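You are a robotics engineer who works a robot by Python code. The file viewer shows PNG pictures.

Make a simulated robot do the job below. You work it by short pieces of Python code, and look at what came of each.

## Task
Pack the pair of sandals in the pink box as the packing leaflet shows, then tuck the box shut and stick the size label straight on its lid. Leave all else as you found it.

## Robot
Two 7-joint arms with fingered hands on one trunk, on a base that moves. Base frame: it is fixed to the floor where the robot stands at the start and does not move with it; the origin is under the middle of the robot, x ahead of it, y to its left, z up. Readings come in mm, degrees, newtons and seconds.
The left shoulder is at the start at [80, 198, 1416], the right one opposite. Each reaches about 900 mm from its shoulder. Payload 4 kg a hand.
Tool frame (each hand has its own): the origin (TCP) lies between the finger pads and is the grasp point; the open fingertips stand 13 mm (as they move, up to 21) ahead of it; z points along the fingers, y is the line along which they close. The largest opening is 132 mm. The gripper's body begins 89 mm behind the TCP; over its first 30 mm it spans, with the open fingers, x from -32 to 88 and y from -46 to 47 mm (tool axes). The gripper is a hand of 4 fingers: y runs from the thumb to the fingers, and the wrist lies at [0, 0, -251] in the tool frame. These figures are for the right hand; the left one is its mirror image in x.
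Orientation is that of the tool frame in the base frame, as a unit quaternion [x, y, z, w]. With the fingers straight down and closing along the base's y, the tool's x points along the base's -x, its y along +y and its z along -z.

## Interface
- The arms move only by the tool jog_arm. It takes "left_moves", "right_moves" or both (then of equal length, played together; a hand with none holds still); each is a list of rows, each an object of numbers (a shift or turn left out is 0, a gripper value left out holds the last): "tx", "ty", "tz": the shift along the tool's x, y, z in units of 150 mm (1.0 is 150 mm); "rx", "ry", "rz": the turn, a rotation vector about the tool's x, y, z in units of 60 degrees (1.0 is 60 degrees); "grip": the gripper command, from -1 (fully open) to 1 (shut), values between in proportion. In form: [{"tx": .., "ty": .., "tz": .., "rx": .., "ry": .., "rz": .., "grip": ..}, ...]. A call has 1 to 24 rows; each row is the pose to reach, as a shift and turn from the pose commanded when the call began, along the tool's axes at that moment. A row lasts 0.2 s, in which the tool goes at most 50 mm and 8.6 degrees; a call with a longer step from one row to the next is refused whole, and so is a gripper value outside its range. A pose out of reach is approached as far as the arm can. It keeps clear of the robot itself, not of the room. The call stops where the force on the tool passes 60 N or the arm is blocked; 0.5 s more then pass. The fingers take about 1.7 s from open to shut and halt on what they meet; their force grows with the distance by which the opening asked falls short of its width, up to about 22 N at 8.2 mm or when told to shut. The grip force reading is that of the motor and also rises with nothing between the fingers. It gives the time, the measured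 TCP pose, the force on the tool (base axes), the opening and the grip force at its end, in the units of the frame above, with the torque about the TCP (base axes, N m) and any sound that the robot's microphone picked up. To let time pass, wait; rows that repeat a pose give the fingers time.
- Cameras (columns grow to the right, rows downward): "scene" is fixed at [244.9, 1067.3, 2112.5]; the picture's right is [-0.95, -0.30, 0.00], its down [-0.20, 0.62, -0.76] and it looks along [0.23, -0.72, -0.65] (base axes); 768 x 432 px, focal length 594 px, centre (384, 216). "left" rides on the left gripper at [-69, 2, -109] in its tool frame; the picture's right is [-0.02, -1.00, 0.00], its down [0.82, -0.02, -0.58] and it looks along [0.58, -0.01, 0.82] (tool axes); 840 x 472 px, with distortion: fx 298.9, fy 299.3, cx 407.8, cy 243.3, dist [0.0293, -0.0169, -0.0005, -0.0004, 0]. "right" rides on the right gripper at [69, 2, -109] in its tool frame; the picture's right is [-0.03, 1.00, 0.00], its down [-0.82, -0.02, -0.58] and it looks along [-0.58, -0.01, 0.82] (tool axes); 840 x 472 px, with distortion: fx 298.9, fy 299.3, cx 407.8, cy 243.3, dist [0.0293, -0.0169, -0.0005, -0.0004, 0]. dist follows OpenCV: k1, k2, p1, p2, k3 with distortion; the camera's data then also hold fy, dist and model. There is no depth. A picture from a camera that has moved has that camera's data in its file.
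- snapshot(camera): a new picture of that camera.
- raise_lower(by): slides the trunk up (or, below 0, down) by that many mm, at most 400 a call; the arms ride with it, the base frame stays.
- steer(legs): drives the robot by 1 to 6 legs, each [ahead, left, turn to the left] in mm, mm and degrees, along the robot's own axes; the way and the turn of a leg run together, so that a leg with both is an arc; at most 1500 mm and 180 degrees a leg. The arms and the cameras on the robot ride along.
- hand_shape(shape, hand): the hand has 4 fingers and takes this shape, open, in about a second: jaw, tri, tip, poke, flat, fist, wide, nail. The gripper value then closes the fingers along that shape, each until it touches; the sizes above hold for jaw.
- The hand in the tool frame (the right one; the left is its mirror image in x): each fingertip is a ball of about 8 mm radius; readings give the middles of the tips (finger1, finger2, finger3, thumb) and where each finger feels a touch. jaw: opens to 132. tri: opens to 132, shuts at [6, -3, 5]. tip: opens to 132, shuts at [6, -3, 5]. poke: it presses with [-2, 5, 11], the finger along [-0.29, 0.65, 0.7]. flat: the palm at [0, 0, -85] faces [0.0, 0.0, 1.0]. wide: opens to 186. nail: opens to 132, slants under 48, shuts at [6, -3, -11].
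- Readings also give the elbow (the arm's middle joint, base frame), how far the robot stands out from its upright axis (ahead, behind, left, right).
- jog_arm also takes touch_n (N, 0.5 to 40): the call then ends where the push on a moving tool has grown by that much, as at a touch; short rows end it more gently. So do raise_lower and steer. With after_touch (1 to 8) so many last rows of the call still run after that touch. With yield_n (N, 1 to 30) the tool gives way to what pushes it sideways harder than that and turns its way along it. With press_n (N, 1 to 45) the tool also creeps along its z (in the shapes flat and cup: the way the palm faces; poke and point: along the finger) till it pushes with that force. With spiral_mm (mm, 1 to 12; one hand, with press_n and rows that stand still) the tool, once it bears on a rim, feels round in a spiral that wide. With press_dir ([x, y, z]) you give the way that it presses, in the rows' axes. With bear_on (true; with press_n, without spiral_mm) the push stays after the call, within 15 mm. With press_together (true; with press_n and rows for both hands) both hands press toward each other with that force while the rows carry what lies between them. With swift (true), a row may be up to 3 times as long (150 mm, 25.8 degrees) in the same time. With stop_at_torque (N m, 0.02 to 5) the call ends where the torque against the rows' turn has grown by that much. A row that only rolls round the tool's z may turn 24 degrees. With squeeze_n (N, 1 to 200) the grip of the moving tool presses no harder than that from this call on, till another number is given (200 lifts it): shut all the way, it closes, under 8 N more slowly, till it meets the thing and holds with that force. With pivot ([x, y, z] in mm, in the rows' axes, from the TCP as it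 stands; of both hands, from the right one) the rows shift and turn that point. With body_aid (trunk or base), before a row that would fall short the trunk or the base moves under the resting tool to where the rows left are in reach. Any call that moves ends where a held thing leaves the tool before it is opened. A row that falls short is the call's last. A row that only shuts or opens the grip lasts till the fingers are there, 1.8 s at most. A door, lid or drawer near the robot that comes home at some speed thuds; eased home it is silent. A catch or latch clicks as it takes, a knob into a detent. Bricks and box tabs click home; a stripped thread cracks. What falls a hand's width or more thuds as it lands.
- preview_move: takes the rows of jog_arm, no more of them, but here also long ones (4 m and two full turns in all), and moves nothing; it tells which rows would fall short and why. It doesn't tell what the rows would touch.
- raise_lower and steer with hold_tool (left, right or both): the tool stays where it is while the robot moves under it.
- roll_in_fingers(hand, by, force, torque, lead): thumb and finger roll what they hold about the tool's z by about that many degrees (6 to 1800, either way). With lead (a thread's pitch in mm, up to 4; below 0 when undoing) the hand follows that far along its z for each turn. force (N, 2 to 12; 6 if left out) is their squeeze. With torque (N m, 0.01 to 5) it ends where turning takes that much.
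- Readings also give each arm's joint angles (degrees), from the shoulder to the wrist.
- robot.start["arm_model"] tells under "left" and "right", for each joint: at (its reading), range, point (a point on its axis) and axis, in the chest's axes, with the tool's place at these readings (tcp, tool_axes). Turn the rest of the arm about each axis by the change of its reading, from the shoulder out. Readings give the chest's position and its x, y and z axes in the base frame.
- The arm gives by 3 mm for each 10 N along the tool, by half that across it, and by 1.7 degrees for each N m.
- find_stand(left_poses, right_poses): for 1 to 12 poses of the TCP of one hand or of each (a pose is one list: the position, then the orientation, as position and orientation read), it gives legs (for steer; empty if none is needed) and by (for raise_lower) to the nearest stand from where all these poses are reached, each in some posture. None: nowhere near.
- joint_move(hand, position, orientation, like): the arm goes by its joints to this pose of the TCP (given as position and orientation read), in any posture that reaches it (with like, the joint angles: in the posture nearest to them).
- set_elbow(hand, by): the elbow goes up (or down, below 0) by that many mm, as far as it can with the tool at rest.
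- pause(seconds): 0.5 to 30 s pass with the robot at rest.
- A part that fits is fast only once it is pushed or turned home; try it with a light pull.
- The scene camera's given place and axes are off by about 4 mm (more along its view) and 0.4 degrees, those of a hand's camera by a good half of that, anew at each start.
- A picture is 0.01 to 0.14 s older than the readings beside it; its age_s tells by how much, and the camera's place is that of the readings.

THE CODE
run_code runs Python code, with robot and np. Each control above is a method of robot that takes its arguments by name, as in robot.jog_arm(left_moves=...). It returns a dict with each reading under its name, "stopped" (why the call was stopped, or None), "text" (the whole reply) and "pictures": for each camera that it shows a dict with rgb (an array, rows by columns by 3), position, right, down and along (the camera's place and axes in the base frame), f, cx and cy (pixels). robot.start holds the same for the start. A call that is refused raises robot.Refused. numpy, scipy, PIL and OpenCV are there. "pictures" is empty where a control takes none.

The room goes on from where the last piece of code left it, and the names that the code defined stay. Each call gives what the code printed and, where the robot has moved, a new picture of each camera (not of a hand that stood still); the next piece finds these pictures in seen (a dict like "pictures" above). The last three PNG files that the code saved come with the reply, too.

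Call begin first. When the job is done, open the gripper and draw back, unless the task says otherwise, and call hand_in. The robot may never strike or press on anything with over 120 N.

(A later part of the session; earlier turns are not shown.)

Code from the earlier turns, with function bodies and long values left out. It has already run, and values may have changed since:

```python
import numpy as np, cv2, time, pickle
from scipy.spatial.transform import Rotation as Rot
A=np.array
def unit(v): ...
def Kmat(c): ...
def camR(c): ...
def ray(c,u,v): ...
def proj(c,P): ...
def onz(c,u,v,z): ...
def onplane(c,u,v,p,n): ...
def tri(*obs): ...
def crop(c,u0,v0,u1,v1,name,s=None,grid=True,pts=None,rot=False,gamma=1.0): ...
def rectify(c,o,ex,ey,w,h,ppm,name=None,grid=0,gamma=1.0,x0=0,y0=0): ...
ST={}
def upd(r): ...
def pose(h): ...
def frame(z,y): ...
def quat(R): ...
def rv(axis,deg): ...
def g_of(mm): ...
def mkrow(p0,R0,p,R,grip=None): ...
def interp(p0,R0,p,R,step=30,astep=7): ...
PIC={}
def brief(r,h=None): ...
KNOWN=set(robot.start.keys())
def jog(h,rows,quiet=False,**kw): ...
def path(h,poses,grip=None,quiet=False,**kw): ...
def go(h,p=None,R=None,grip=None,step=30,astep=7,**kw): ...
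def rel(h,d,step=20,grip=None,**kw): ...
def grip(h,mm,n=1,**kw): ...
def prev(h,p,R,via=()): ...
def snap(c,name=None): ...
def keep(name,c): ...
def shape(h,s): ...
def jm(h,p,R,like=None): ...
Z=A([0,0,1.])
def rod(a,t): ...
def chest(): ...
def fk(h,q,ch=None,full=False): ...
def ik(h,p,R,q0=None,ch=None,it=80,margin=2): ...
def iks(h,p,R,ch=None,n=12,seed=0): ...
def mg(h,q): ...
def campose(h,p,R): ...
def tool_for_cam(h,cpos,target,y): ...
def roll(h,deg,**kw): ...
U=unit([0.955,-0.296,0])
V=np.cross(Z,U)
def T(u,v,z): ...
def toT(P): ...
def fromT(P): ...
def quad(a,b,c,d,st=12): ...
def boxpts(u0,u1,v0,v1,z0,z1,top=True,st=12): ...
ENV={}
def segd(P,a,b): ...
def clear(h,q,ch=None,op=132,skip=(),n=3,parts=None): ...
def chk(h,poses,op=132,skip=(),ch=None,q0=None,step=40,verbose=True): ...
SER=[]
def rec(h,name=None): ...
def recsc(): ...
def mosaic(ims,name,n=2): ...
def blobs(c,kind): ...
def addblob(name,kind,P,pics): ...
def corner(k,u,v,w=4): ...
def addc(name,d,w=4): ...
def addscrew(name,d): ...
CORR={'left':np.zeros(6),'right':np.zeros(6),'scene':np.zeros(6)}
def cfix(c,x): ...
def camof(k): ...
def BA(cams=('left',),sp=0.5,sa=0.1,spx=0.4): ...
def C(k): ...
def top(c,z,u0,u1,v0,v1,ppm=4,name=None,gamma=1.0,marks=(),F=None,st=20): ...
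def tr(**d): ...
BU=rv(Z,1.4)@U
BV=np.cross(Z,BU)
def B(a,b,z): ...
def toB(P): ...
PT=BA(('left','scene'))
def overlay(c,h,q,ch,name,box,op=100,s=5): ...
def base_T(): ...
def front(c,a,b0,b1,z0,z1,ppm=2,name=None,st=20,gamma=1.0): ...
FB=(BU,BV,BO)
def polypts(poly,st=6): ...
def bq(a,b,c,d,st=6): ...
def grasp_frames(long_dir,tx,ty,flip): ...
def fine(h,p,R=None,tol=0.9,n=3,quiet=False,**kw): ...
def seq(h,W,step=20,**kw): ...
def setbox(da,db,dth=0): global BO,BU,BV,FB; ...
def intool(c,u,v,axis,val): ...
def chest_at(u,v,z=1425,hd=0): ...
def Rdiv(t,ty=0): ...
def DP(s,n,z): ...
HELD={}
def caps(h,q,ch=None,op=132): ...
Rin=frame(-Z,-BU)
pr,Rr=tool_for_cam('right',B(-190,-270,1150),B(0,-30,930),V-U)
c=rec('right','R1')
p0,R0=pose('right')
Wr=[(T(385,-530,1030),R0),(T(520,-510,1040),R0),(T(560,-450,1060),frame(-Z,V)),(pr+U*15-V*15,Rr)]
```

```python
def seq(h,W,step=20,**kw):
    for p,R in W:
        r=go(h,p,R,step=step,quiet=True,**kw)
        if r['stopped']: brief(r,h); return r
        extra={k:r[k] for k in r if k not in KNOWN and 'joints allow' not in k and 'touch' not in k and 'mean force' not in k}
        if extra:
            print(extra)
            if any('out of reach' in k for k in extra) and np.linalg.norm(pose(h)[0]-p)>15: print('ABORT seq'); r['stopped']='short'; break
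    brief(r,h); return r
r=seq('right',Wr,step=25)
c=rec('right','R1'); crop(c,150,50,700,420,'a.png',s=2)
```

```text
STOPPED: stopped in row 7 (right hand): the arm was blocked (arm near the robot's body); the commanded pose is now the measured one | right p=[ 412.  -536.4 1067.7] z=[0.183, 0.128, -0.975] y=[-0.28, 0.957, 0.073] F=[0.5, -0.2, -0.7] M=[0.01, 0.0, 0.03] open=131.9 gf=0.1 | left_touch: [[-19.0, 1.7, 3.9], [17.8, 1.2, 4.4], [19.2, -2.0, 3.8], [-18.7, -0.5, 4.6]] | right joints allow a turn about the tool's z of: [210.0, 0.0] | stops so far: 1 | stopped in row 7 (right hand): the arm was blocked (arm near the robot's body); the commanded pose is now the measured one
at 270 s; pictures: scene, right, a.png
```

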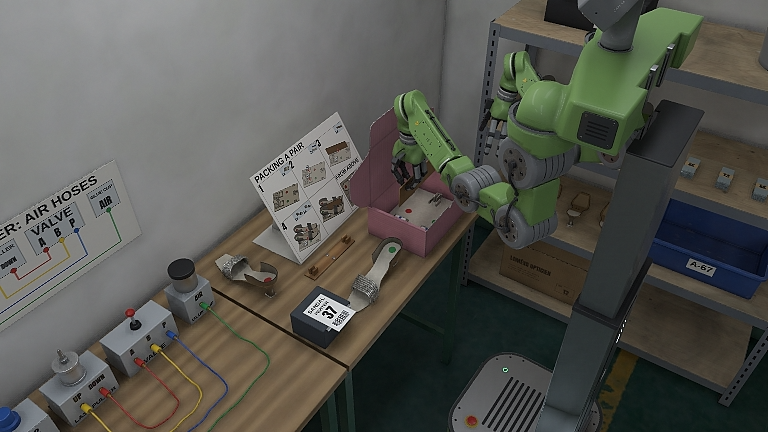

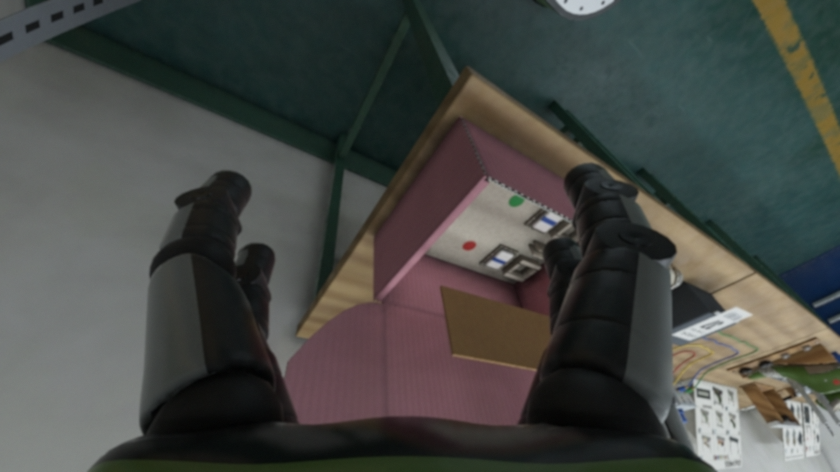

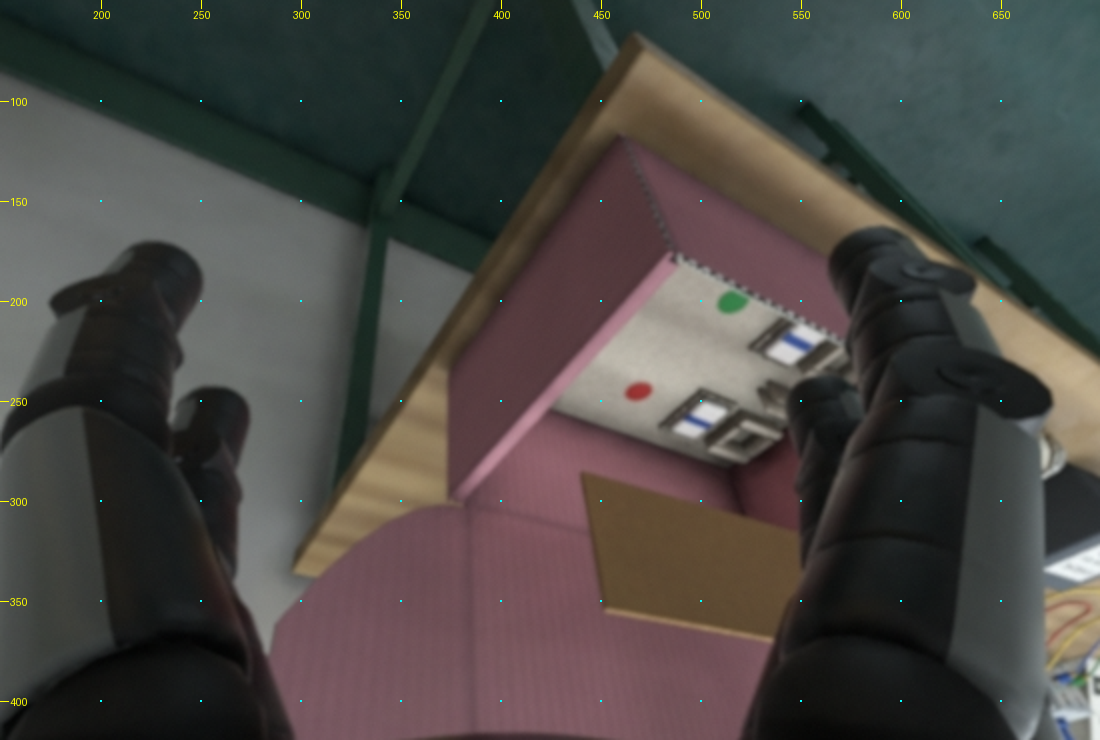

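```python
print(ST['right_joint angles'],toT(pose('right')[0]),toT(ST['right_elbow']))
PIC['r0']['hand']='right'
addblob('sG','green',PT['sG'],['r1','r2']); addblob('tG','green',PT['tG'],['r1','r2','r3']); addblob('tR','red',PT['tR'],['r1','r2','r3'])
addc('labFR',dict(r1=(660,44))); addc('labFL',dict(r1=(757,36.5))); addc('labBR',dict(r1=(613,165))); addc('labBL',dict(r1=(690,160)))
addscrew('scr1',dict(r1=(447,205),r2=(611,219))); addscrew('scr2',dict(r1=(447,217),r2=(605,232)))
PT=BA(('left','scene','right'))
cc=C('R1'); p,R=pose('left')
for nm,uv in [('bot',(440.5,286)),('top',(451.5,354))]:
    print(nm,R.T@(onplane(cc,*uv,p+R[:,1]*1.5,R[:,1])-p))
b=min(blobs(PIC['R1'],'red'),key=lambda x:np.linalg.norm(x[0]-A([469,245]))); print(toB(onz(cc,*b[0],855.5)))
cl=rec('left','D7'); crop(cl,370,50,440,130,'a.png',s=10)
crop(PIC['R1'],420,270,560,380,'b.png',s=8)
```

```text
[27.6, -42.7, 90.0, 68.5, 133.6, 148.2, -25.7] [ 552.3 -390.4 1067.7] [ 258.9 -299.6 1212. ]
left [2.15, 1.72, -1.02, -0.02, -0.07, -0.21] [0.46, 0.76, 0.79, 0.1, 0.07, 0.06]
scene [-0.17, -0.23, -2.14, 0.01, -0.4, -0.21] [3.87, 4.09, 3.87, 0.16, 0.16, 0.2]
right [-1.01, -0.65, -2.32, 0.14, 0.06, -0.2] [0.97, 1.2, 0.96, 0.16, 0.11, 0.11]
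cost 27.271440269659667 346
per-pic rms [0.2, 0.33, 0.26, 0.06, 0.06, 0.04]
bot [204.1   1.5  56.8]
top [205.3   1.5 -10.2]
[ 49.  -13.  855.5]
at 270 s; pictures: a.png, b.png
```

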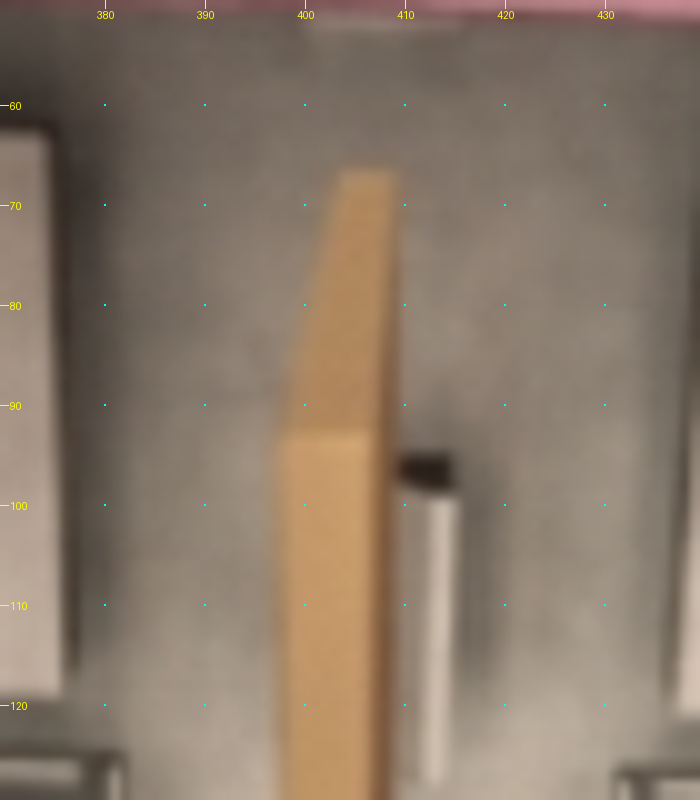

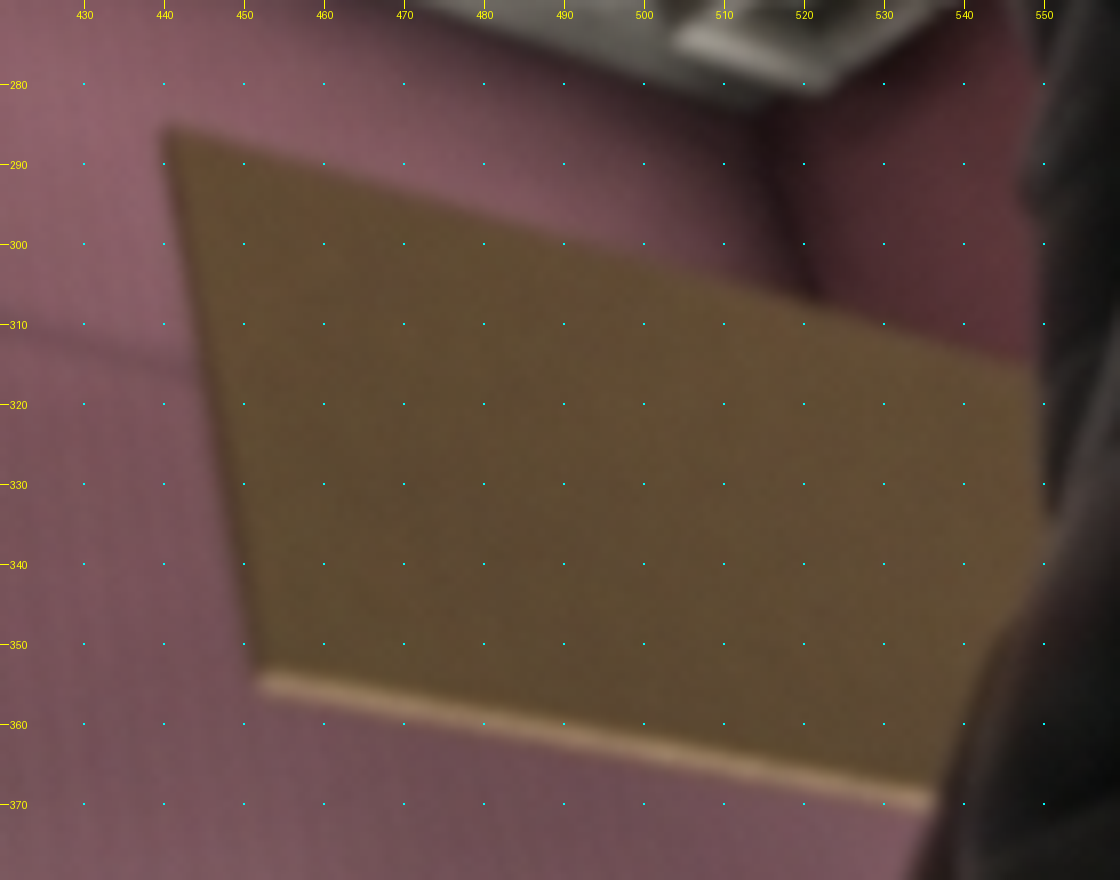

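```python
c=PIC['D7']
print('top',intool(c,402,93,2,-10),'bot',intool(c,406,66.5,2,60))
im=c['rgb'].astype(float)
for v in (100,130,200,300,330,345,370,400):
    row=im[v-2:v+3,390:420].mean(0); m=(row[:,0]-row[:,2]); 
    w=np.clip(row[:,1]-row[:,2]-25,0,15); u=390+(w*np.arange(30)).sum()/w.sum(); print(v,round(u,1),intool(c,u,v,2,-10))
top(C(c),868.5,-100,100,-140,140,5,'a.png',F=FB,st=10)
```

```text
top [-51.8   3.7 -10. ] bot [-52.4   3.1  60. ]
100 402.4 [-49.9   3.6 -10. ]
130 402.3 [-41.1   3.5 -10. ]
200 402.5 [-16.1   3.1 -10. ]
300 402.9 [ 36.5   2.1 -10. ]
330 403.0 [ 58.3   1.6 -10. ]
345 403.0 [ 70.7   1.5 -10. ]
370 403.0 [ 94.1   1.1 -10. ]
400 403.1 [127.8   0.5 -10. ]
at 270 s; pictures: a.png
```

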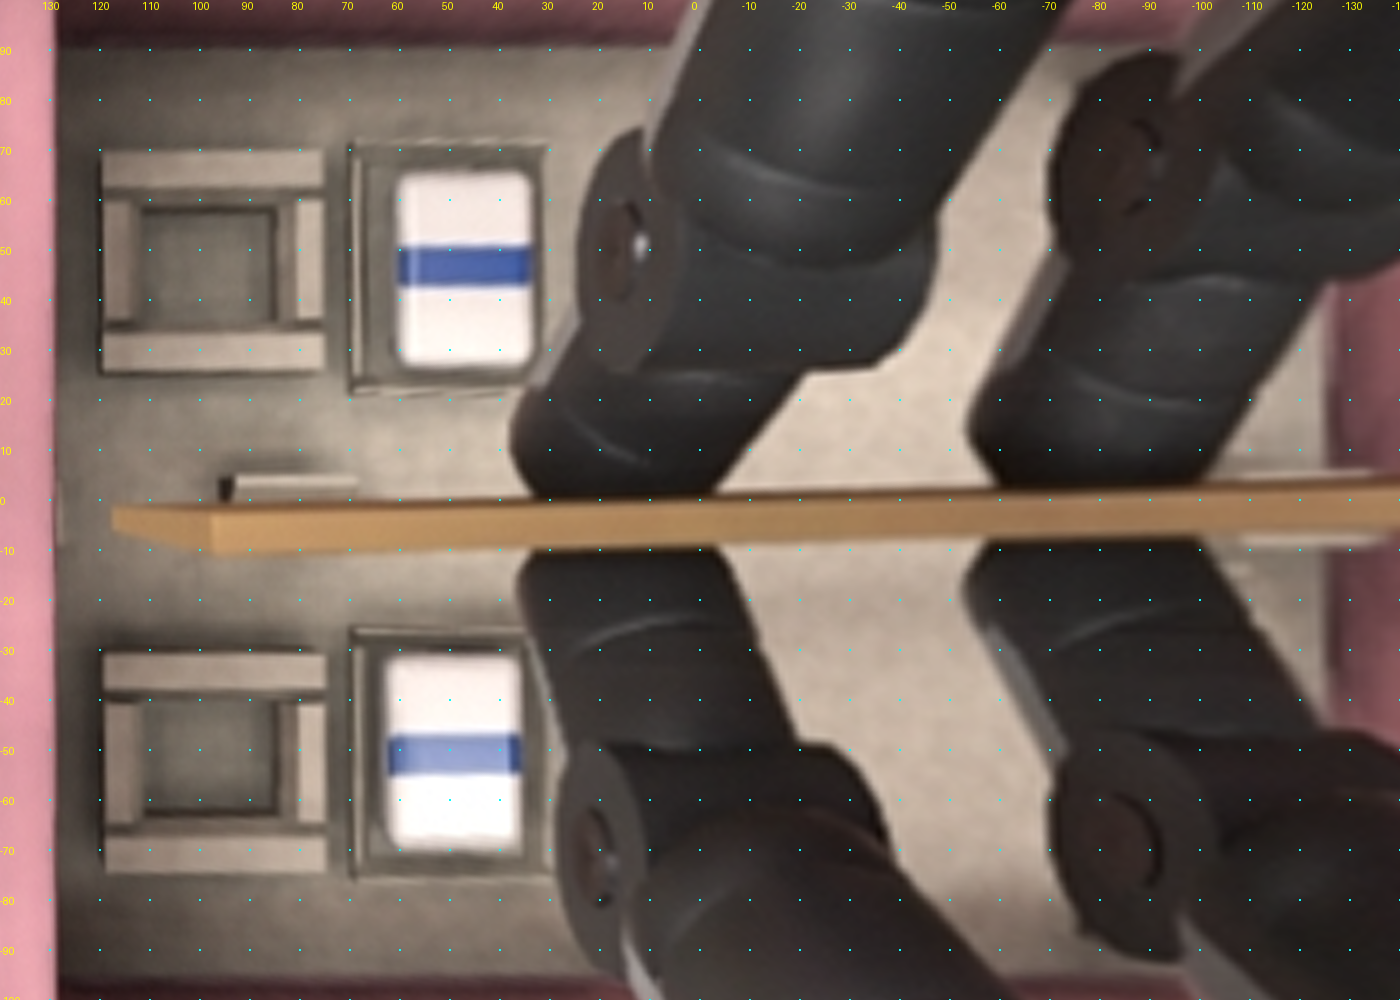

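```python
for c in SER[-22:]:
    p,R=c['tool']; print(c['hand'],R.T@(c['position']-p),np.round(R.T@c['along'],3).tolist(),np.round(R.T@c['right'],3).tolist())
r=robot.snapshot(camera='left'); print(r.keys(), r['text'])
```

```text
left [ -68.7    2.6 -108.7] [0.578, -0.016, 0.816] [-0.026, -1.0, -0.001]
left [ -70.3    3.4 -110.1] [0.576, -0.014, 0.817] [-0.025, -1.0, 0.0]
left [ -68.3    2.9 -110. ] [0.575, -0.013, 0.818] [-0.023, -1.0, 0.001]
left [ -68.5    3.1 -109.1] [0.576, -0.014, 0.817] [-0.025, -1.0, 0.0]
left [ -69.2    2.8 -106.2] [0.577, -0.013, 0.816] [-0.025, -1.0, 0.002]
left [ -69.6    2.5 -108.8] [0.576, -0.014, 0.817] [-0.024, -1.0, -0.0]
left [ -67.7    2.7 -109.9] [0.575, -0.014, 0.818] [-0.026, -1.0, 0.002]
left [ -71.     2.7 -108.1] [0.58, -0.013, 0.815] [-0.024, -1.0, 0.0]
left [ -70.2    2.8 -109.3] [0.579, -0.017, 0.815] [-0.025, -1.0, -0.003]
left [ -68.5    1.9 -108.5] [0.579, -0.015, 0.815] [-0.026, -1.0, 0.001]
left [ -68.2    2.4 -108.3] [0.576, -0.015, 0.818] [-0.026, -1.0, -0.0]
left [ -68.1    1.7 -108.5] [0.576, -0.015, 0.817] [-0.026, -1.0, -0.0]
left [ -70.1    3.9 -109.2] [0.578, -0.011, 0.816] [-0.026, -1.0, 0.004]
left [ -67.1    2.3 -108.8] [0.576, -0.011, 0.818] [-0.024, -1.0, 0.003]
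left [ -66.4    0.9 -109.7] [0.575, -0.014, 0.818] [-0.025, -1.0, -0.0]
left [ -68.    3. -110.] [0.58, -0.016, 0.814] [-0.028, -1.0, -0.0]
left [ -69.2    2.7 -108.2] [0.578, -0.013, 0.816] [-0.024, -1.0, 0.001]
left [ -67.9    2.9 -107.5] [0.578, -0.012, 0.816] [-0.025, -1.0, 0.002]
left [ -67.2    3.6 -108.8] [0.577, -0.015, 0.817] [-0.027, -1.0, 0.001]
right [  70.5    0.  -108.9] [-0.579, -0.015, 0.815] [-0.026, 1.0, -0.0]
right [  70.1    1.9 -107.4] [-0.579, -0.012, 0.815] [-0.023, 1.0, -0.001]
left [ -68.2    4.2 -108.1] [0.579, -0.013, 0.815] [-0.023, -1.0, 0.001]
dict_keys(['stopped', 'text', 'taken', 'pictures']) taken
at 270 s; pictures: none, as the robot has not moved
```

```python
MOUNT={}
for h in('left','right'):
    cs=[c for c in SER if c['hand']==h]
    MOUNT[h]=(np.mean([c['tool'][1].T@(c['position']-c['tool'][0]) for c in cs],0),Rot.from_matrix([c['tool'][1].T@camR(c) for c in cs]).mean().as_matrix())
def Ctool(c):
    o,Rm=MOUNT[c['hand']]; d=dict(c); d['position']=o; d['right'],d['down'],d['along']=Rm.T; return cfix(d,CORR[c['hand']])
def intool(c,u,v,axis,val):
    e=np.eye(3)[axis]; return onplane(Ctool(c),u,v,e*val,e)
c=PIC['D7']; print(intool(c,402,93,2,-10),intool(c,406,66.5,2,60),intool(c,403.1,400,2,-10))
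print(toB(pose('left')[0]))
go('left',B(0.3,76,1030),Rin,step=10); r=go('left',B(0.3,76,948),Rin,step=5,touch_n=2.5)
fine('left',B(0.3,76,946),Rin,touch_n=2.5)
c=rec('left','D8'); crop(c,360,0,450,170,'a.png',s=6); crop(c,360,260,450,410,'b.png',s=6)
```

```text
[-52.5   2.  -10. ] [-53.3   1.4  60. ] [127.4  -1.6 -10. ]
[   0.8   75.8 1052.6]
left p=[ 601.9 -264.9 1029.6] z=[-0.0, -0.003, -1.0] y=[-0.961, 0.277, -0.0] F=[0.2, 0.3, -0.3] M=[0.01, -0.04, -0.02] open=0.0 gf=21.7 | left_touch: [[-18.7, 2.1, 4.3], [18.0, 1.4, 4.8], [18.9, -1.9, 3.9], [-19.0, -1.8, 5.4]] | left joints allow a turn about the tool's z of: [90.0, -280.0] | stops so far: 1
left p=[ 600.8 -263.3  947.7] z=[-0.002, -0.001, -1.0] y=[-0.964, 0.268, 0.001] F=[0.1, -0.1, -0.6] M=[0.01, 0.01, -0.03] open=0.0 gf=21.8 | left_touch: [[-18.1, 2.3, 3.9], [17.7, 0.4, 5.5], [20.2, -2.2, 4.1], [-18.1, -1.2, 3.9]] | left joints allow a turn about the tool's z of: [70.0, -290.0] | stops so far: 1
left at T [653.3 -75.5 945.9] B [  0.6  75.8 945.9] F [-0.2, 1.1, 0.0]
at 276 s; pictures: scene, left, a.png, b.png
```

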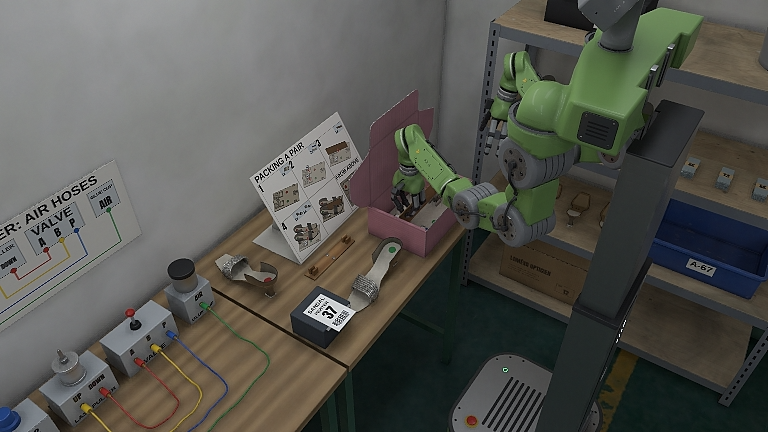

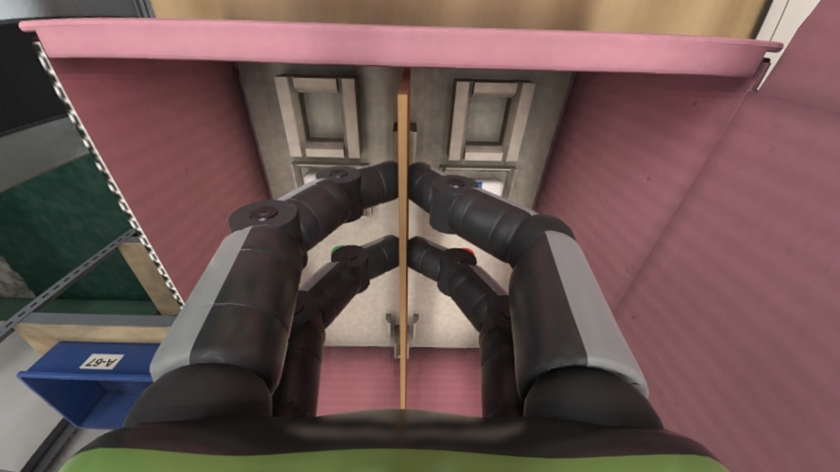

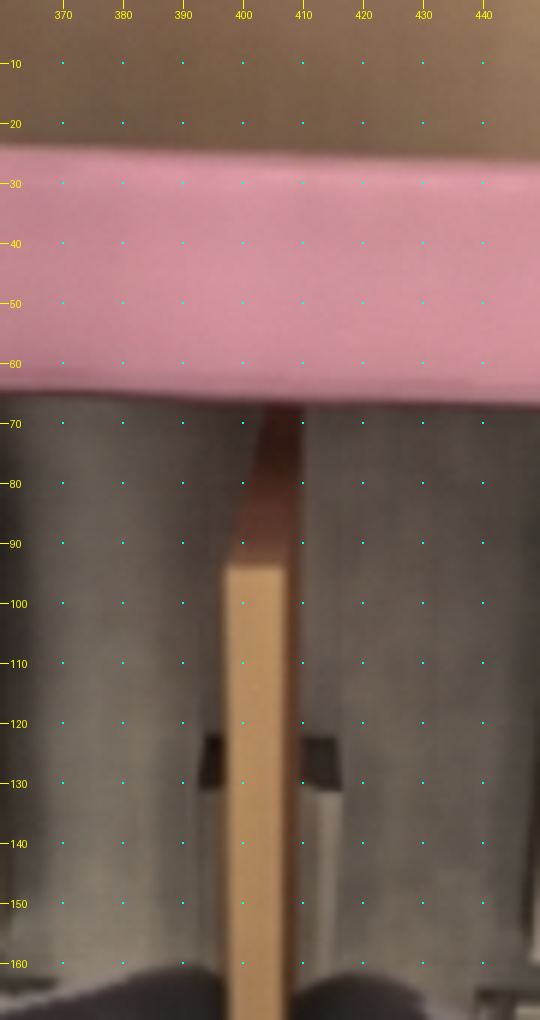

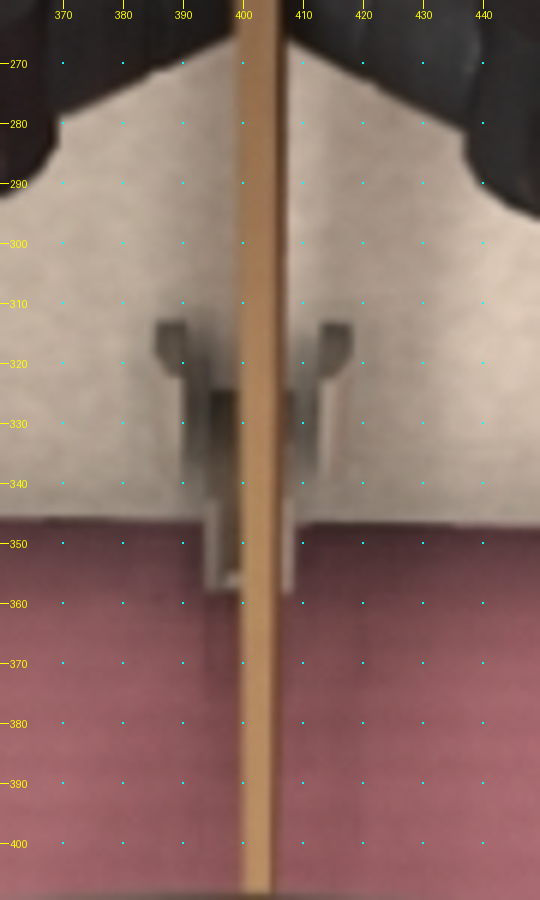

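```python
for uv in [(468,143.5),(558.5,145)]: print('L5 socket',toB(onz(C('L5'),*uv,868.5)))
print('L5 slot base',toB(onz(C('L5'),518,53.5,855.5)))
c=PIC['D8']; zt=pose('left')[0][2]
for nm,uv,z in [('sockL near',(274,76),868.5),('sockL far',(288,156),868.5),('sockR near',(535,82),868.5),('sockR far',(518,162),868.5),('slot near base',(405,122),855.5),('far slot base',(397,324.5),855.5),('far stop top outer',(397,357.5),870.5)]:
    print(nm,intool(c,*uv,2,zt-z))
print(intool(c,402,94,2,-10))
```

```text
L5 socket [ 30.9  78.8 868.5]
L5 socket [ 30.5 123.2 868.5]
L5 slot base [ -5.2  97.3 855.5]
sockL near [-45.   73.7  77.4]
sockL far [-0.7 75.4 77.4]
sockR near [-46.2 -70.   77.4]
sockR far [ -1.1 -71.6  77.4]
slot near base [-20.4   1.5  90.4]
far slot base [175.5   5.4  90.4]
far stop top outer [209.    4.6  75.4]
[-52.2   2.  -10. ]
at 276 s; pictures: none, as the robot has not moved
```

```python
def nudge(h,d=(0,0,0),rot=None,n=1,quiet=False,**kw):
    """shift and turn (base axes) from the commanded pose"""
    p0,R0=pose(h); w=np.zeros(3) if rot is None else A(rot,float)
    rows=[mkrow(p0,R0,p0+A(d,float)*i/n,Rot.from_rotvec(np.radians(w)*i/n).as_matrix()@R0) for i in range(1,n+1)]
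    return jog(h,rows,quiet=quiet,**kw)
nudge('left',-BU*1.3-BV*1.2,Z*-0.66)
r=nudge('left',-Z*12,n=8,touch_n=2); print(toB(pose('left')[0]))
c=rec('left','D9'); mosaic([cv2.resize(c['rgb'][v0:v0+150,360:450],None,fx=6,fy=6,interpolation=cv2.INTER_CUBIC) for v0 in(30,260)],'a.png')
```

```text
left p=[ 600.7 -267.3  945.9] z=[0.0, 0.003, -1.0] y=[-0.959, 0.283, 0.0] F=[0.0, -0.1, -0.7] M=[0.05, 0.03, 0.0] open=0.0 gf=22.0 | left_touch: [[-19.4, 1.7, 4.2], [18.5, 1.3, 5.3], [18.2, -2.1, 3.7], [-18.3, -0.8, 3.5]] | left joints allow a turn about the tool's z of: [60.0, -290.0] | stops so far: 1
left p=[ 599.7 -267.1  934.2] z=[0.0, 0.003, -1.0] y=[-0.959, 0.283, 0.0] F=[0.2, 0.4, 0.2] M=[0.01, 0.01, -0.02] open=0.0 gf=21.9 | left_touch: [[-18.8, 2.1, 4.1], [17.9, 1.1, 4.9], [18.6, -1.9, 4.2], [-18.7, -1.6, 3.8]] | left joints allow a turn about the tool's z of: [60.0, -290.0] | stops so far: 1
[ -0.9  73.7 934.2]
at 279 s; pictures: scene, left, a.png
```

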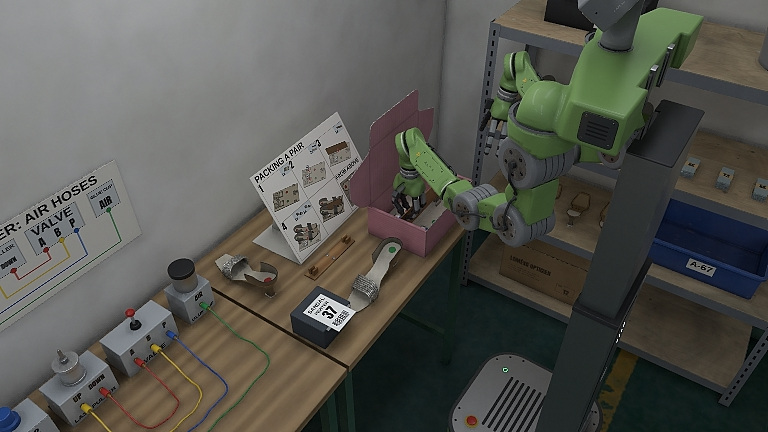

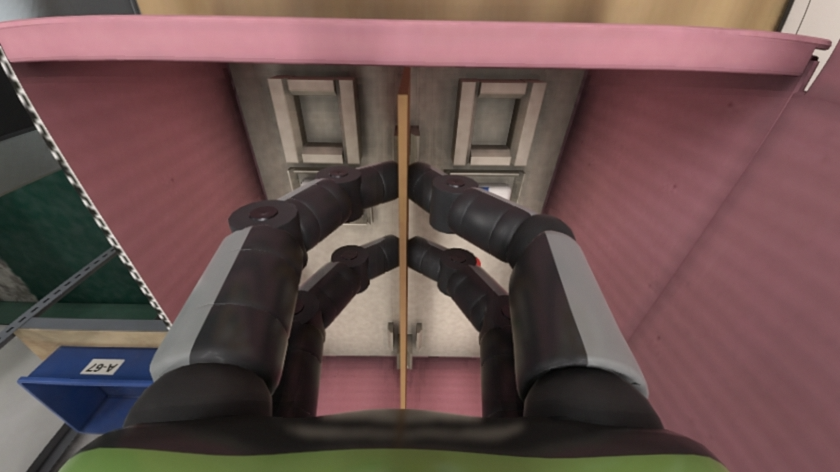

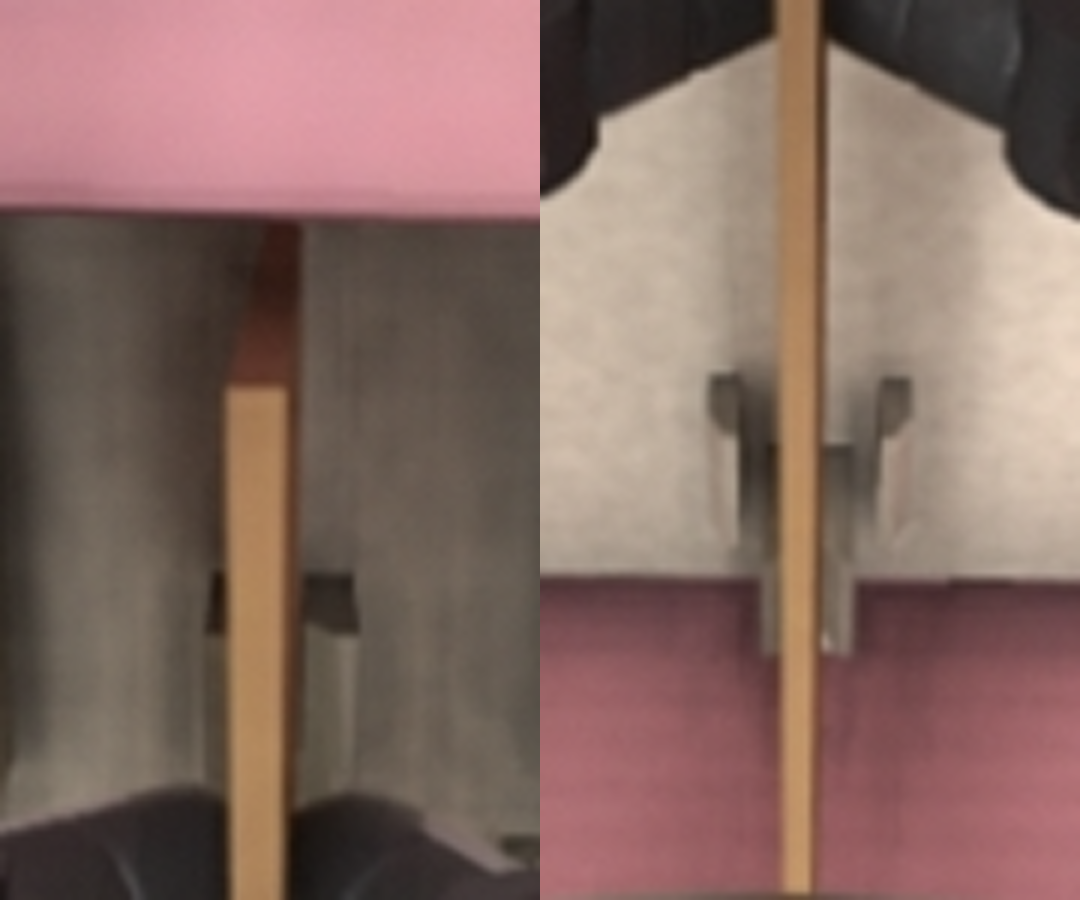

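```python
r=nudge('left',-Z*23,n=16,touch_n=3); print(toB(pose('left')[0]))
c=rec('left','D10'); mosaic([cv2.resize(c['rgb'][v0:v0+150,360:450],None,fx=6,fy=6,interpolation=cv2.INTER_CUBIC) for v0 in(30,260)],'a.png')
c=rec('right','R2'); crop(c,380,160,600,340,'b.png',s=5)
```

```text
STOPPED: stopped in row 16 (left hand): the force on the tool changed by as much as was asked; the commanded pose now lies on the row's line, as far along as the tool got | left p=[ 599.2 -267.2  915. ] z=[0.001, -0.002, -1.0] y=[-0.958, 0.285, -0.002] F=[-0.2, -0.4, 1.1] M=[-0.07, 0.03, -0.01] open=0.0 gf=21.9 | left_touch: [[-19.3, 2.3, 4.4], [17.6, 1.1, 4.7], [18.5, -2.0, 4.2], [-18.5, -0.7, 4.5]] | left joints allow a turn about the tool's z of: [60.0, -290.0] | stops so far: 1 | stopped in row 16 (left hand): the force on the tool changed by as much as was asked; the commanded pose now lies on the row's line, as far along as the tool got
[ -1.4  73.5 915. ]
at 283 s; pictures: scene, left, a.png, b.png
```

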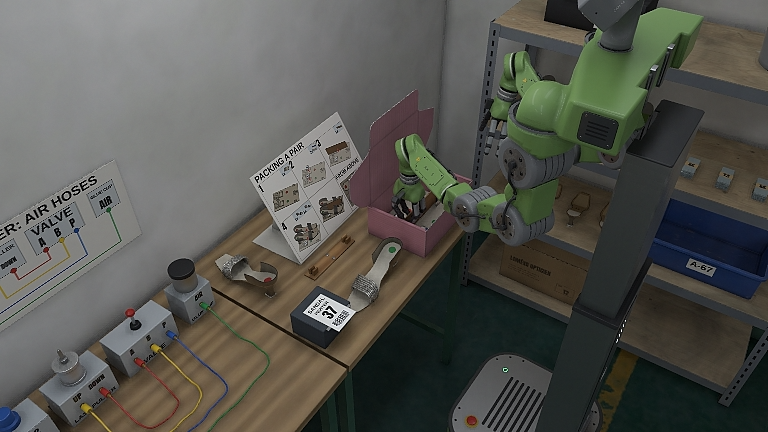

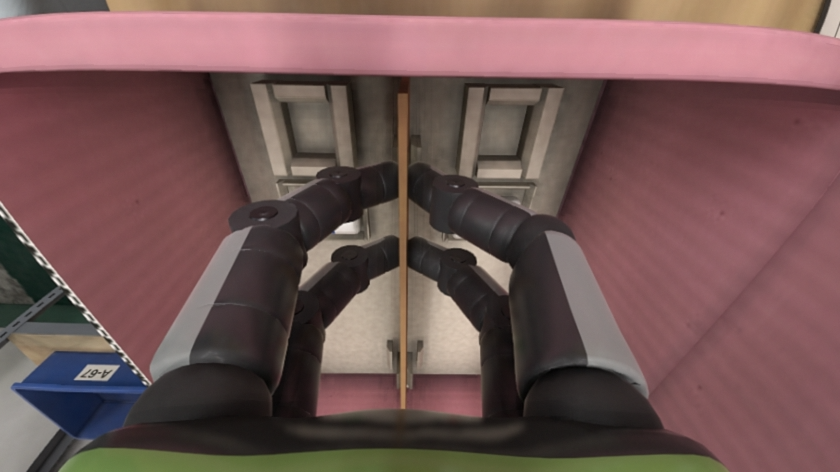

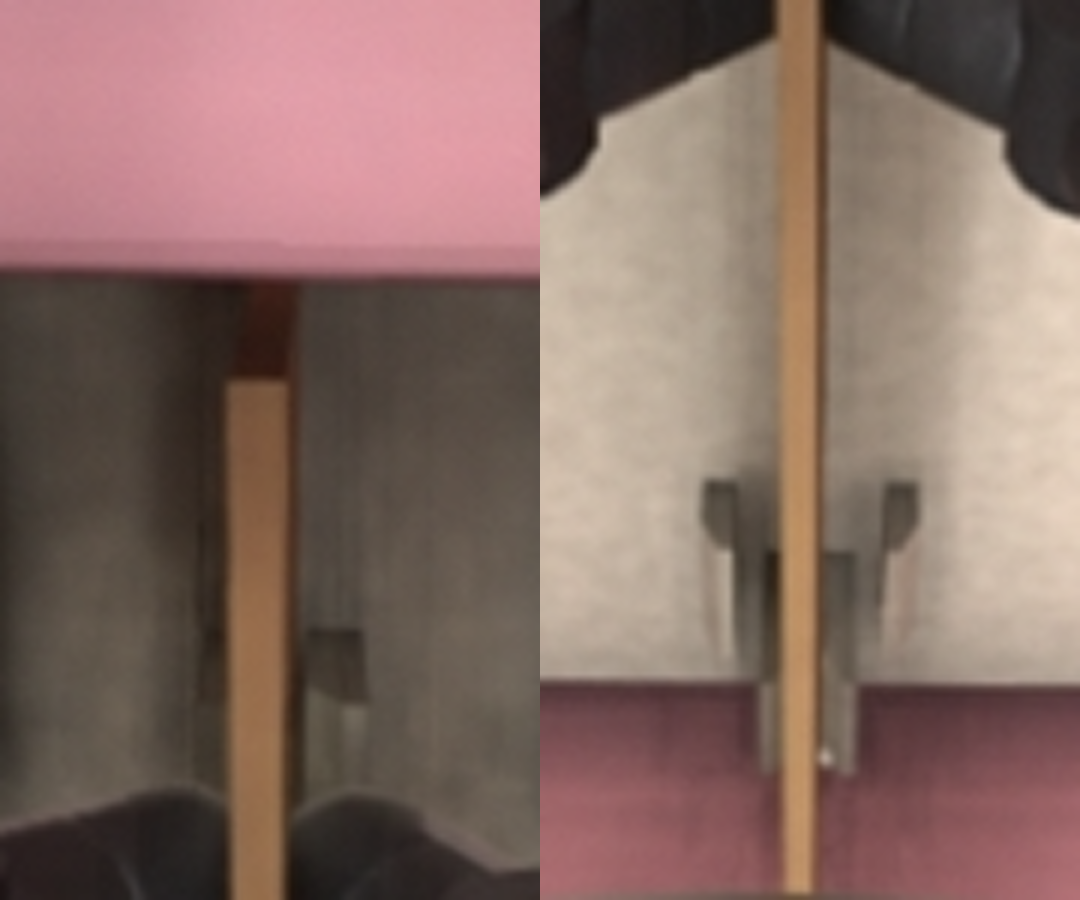

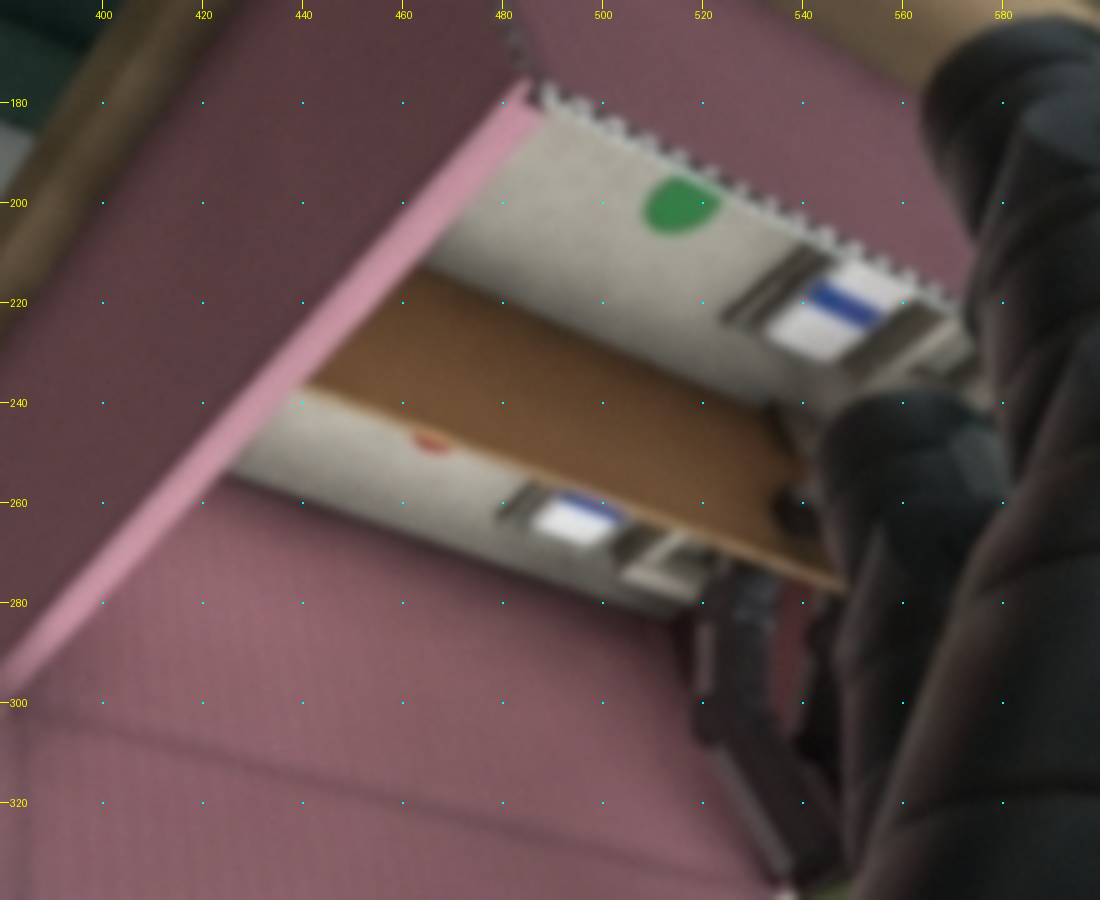

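```python
r=nudge('left',-Z*2.5,n=5,touch_n=5); print(toB(pose('left')[0]))
nudge('left',Z*0.3,quiet=True)
grip('left',25); HELD.pop('left')
nudge('left',Z*70,n=6)
ENV['div']=bq((0,-128,855),(0,128,855),(0,128,926),(0,-128,926))
W=[(B(-10,40,1030),frame(-Z,-BU-BV)),(B(-10,0,1010),frame(-Z-0.1*BU,-BV))]
chk('left',W,op=100); go('left',*W[0],grip=g_of(110)); go('left',*W[1])
c=rec('left','D11'); front(C(c),-1.5,-145,145,840,940,4.5,'a.png',st=10)
```

```text
left p=[ 598.8 -267.3  914.9] z=[0.003, -0.0, -1.0] y=[-0.959, 0.283, -0.003] F=[-0.2, 0.7, 3.9] M=[-0.09, 0.06, 0.03] open=0.0 gf=22.4 | left_touch: [[-19.5, 1.7, 3.8], [17.0, 0.9, 4.9], [19.6, -2.0, 4.1], [-18.1, -1.4, 4.0]] | left joints allow a turn about the tool's z of: [60.0, -290.0] | stops so far: 1
[ -1.7  73.3 914.9]
left p=[ 598.2 -266.2  911.1] z=[0.0, 0.003, -1.0] y=[-0.96, 0.282, 0.0] F=[0.7, -0.2, 0.1] M=[0.0, -0.02, 0.01] open=26.9 gf=0.0 | left_mean force: [-0.03, 0.04, 1.68] | right_mean force: [0.02, -0.13, -0.08] | left joints allow a turn about the tool's z of: [60.0, -290.0] | stops so far: 1
left p=[ 600.  -266.7  981.2] z=[0.002, 0.004, -1.0] y=[-0.96, 0.282, -0.001] F=[-0.2, 0.3, -1.3] M=[-0.04, -0.01, -0.02] open=27.1 gf=0.0 | left joints allow a turn about the tool's z of: [70.0, -290.0] | stops so far: 1
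[ 643.6 -111.5 1030. ] q [ -28.   -2.   74.   34.   49. -133.  -56.] err 0.2 worst [(31, 'lid', 'fin'), (38, 'box', 'tip'), (71, 'div', 'tip')] end [(45, 'lid', 'fin'), (67, 'box', 'tip'), (92, 'div', 'tip')]
[ 644.6 -151.5 1010. ] q [ -31.   11.   69.   17.   48. -126.  -13.] err 0.0 worst [(39, 'lid', 'wr'), (69, 'div', 'tip'), (78, 'box', 'tip')] end [(39, 'lid', 'wr'), (69, 'div', 'tip'), (78, 'box', 'tip')]
left p=[ 580.7 -297.2 1029.3] z=[0.002, -0.001, -1.0] y=[-0.875, -0.484, -0.001] F=[-0.1, 0.3, -0.4] M=[0.03, -0.01, -0.03] open=110.0 gf=0.1 | left joints allow a turn about the tool's z of: [140.0, -240.0] | stops so far: 1
left p=[ 569.  -333.4 1010.7] z=[-0.097, 0.026, -0.995] y=[-0.274, -0.962, 0.002] F=[-0.4, 0.1, 0.3] M=[0.01, 0.01, 0.03] open=110.0 gf=0.1 | left joints allow a turn about the tool's z of: [190.0, -190.0] | stops so far: 1
at 291 s; pictures: scene, left, a.png
```

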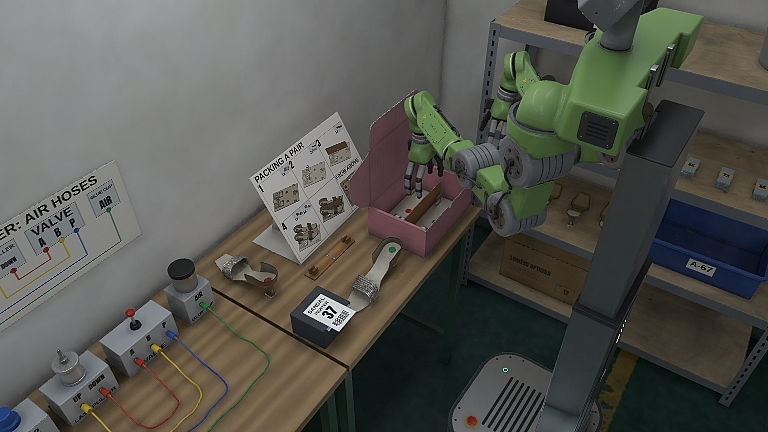

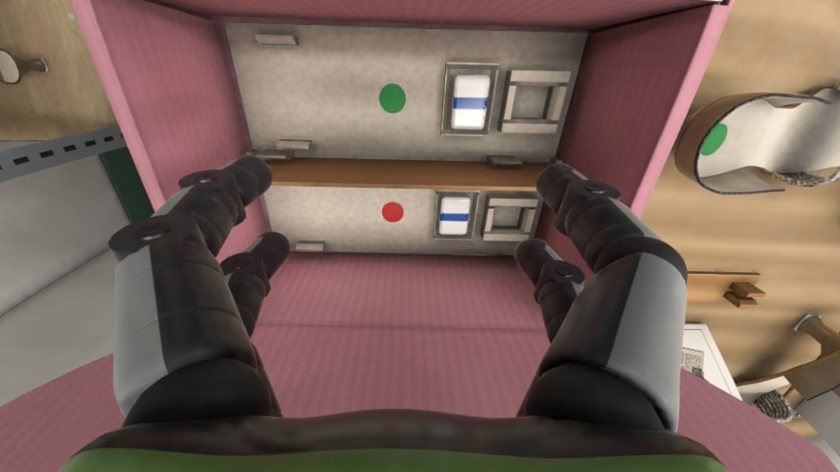

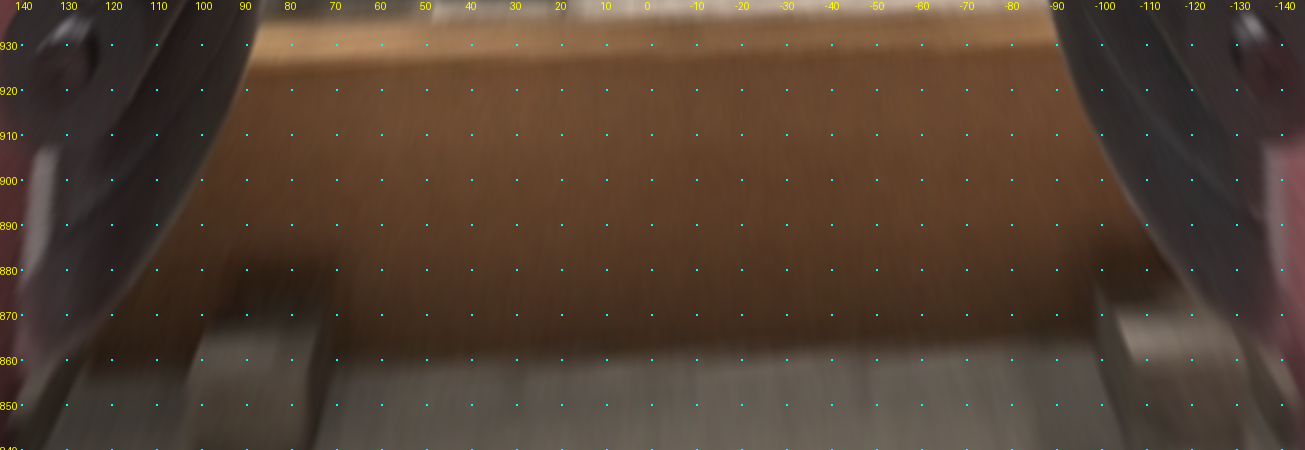

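```python
go('left',B(-45,0,1075),frame(-Z+0.05*BU,-BV),step=15); shape('left','wide')
c=rec('left','D12'); top(C(c),855.5,-105,105,-145,145,4.5,'a.png',F=FB,st=10); crop(c,250,130,570,260,'b.png',s=4)
```

```text
left p=[ 538.8 -326.  1075.7] z=[0.052, -0.019, -0.998] y=[-0.272, -0.962, 0.004] F=[-0.4, 0.0, 0.8] M=[-0.01, 0.02, 0.0] open=110.0 gf=0.0 | left joints allow a turn about the tool's z of: [190.0, -180.0] | stops so far: 1
left p=[ 538.3 -327.1 1074.8] z=[0.05, -0.017, -0.999] y=[-0.274, -0.962, 0.003] F=[-0.2, 0.3, 0.2] M=[0.0, 0.02, -0.01] open=185.8 gf=0.1 | stops so far: 1
at 293 s; pictures: scene, left, a.png, b.png
```

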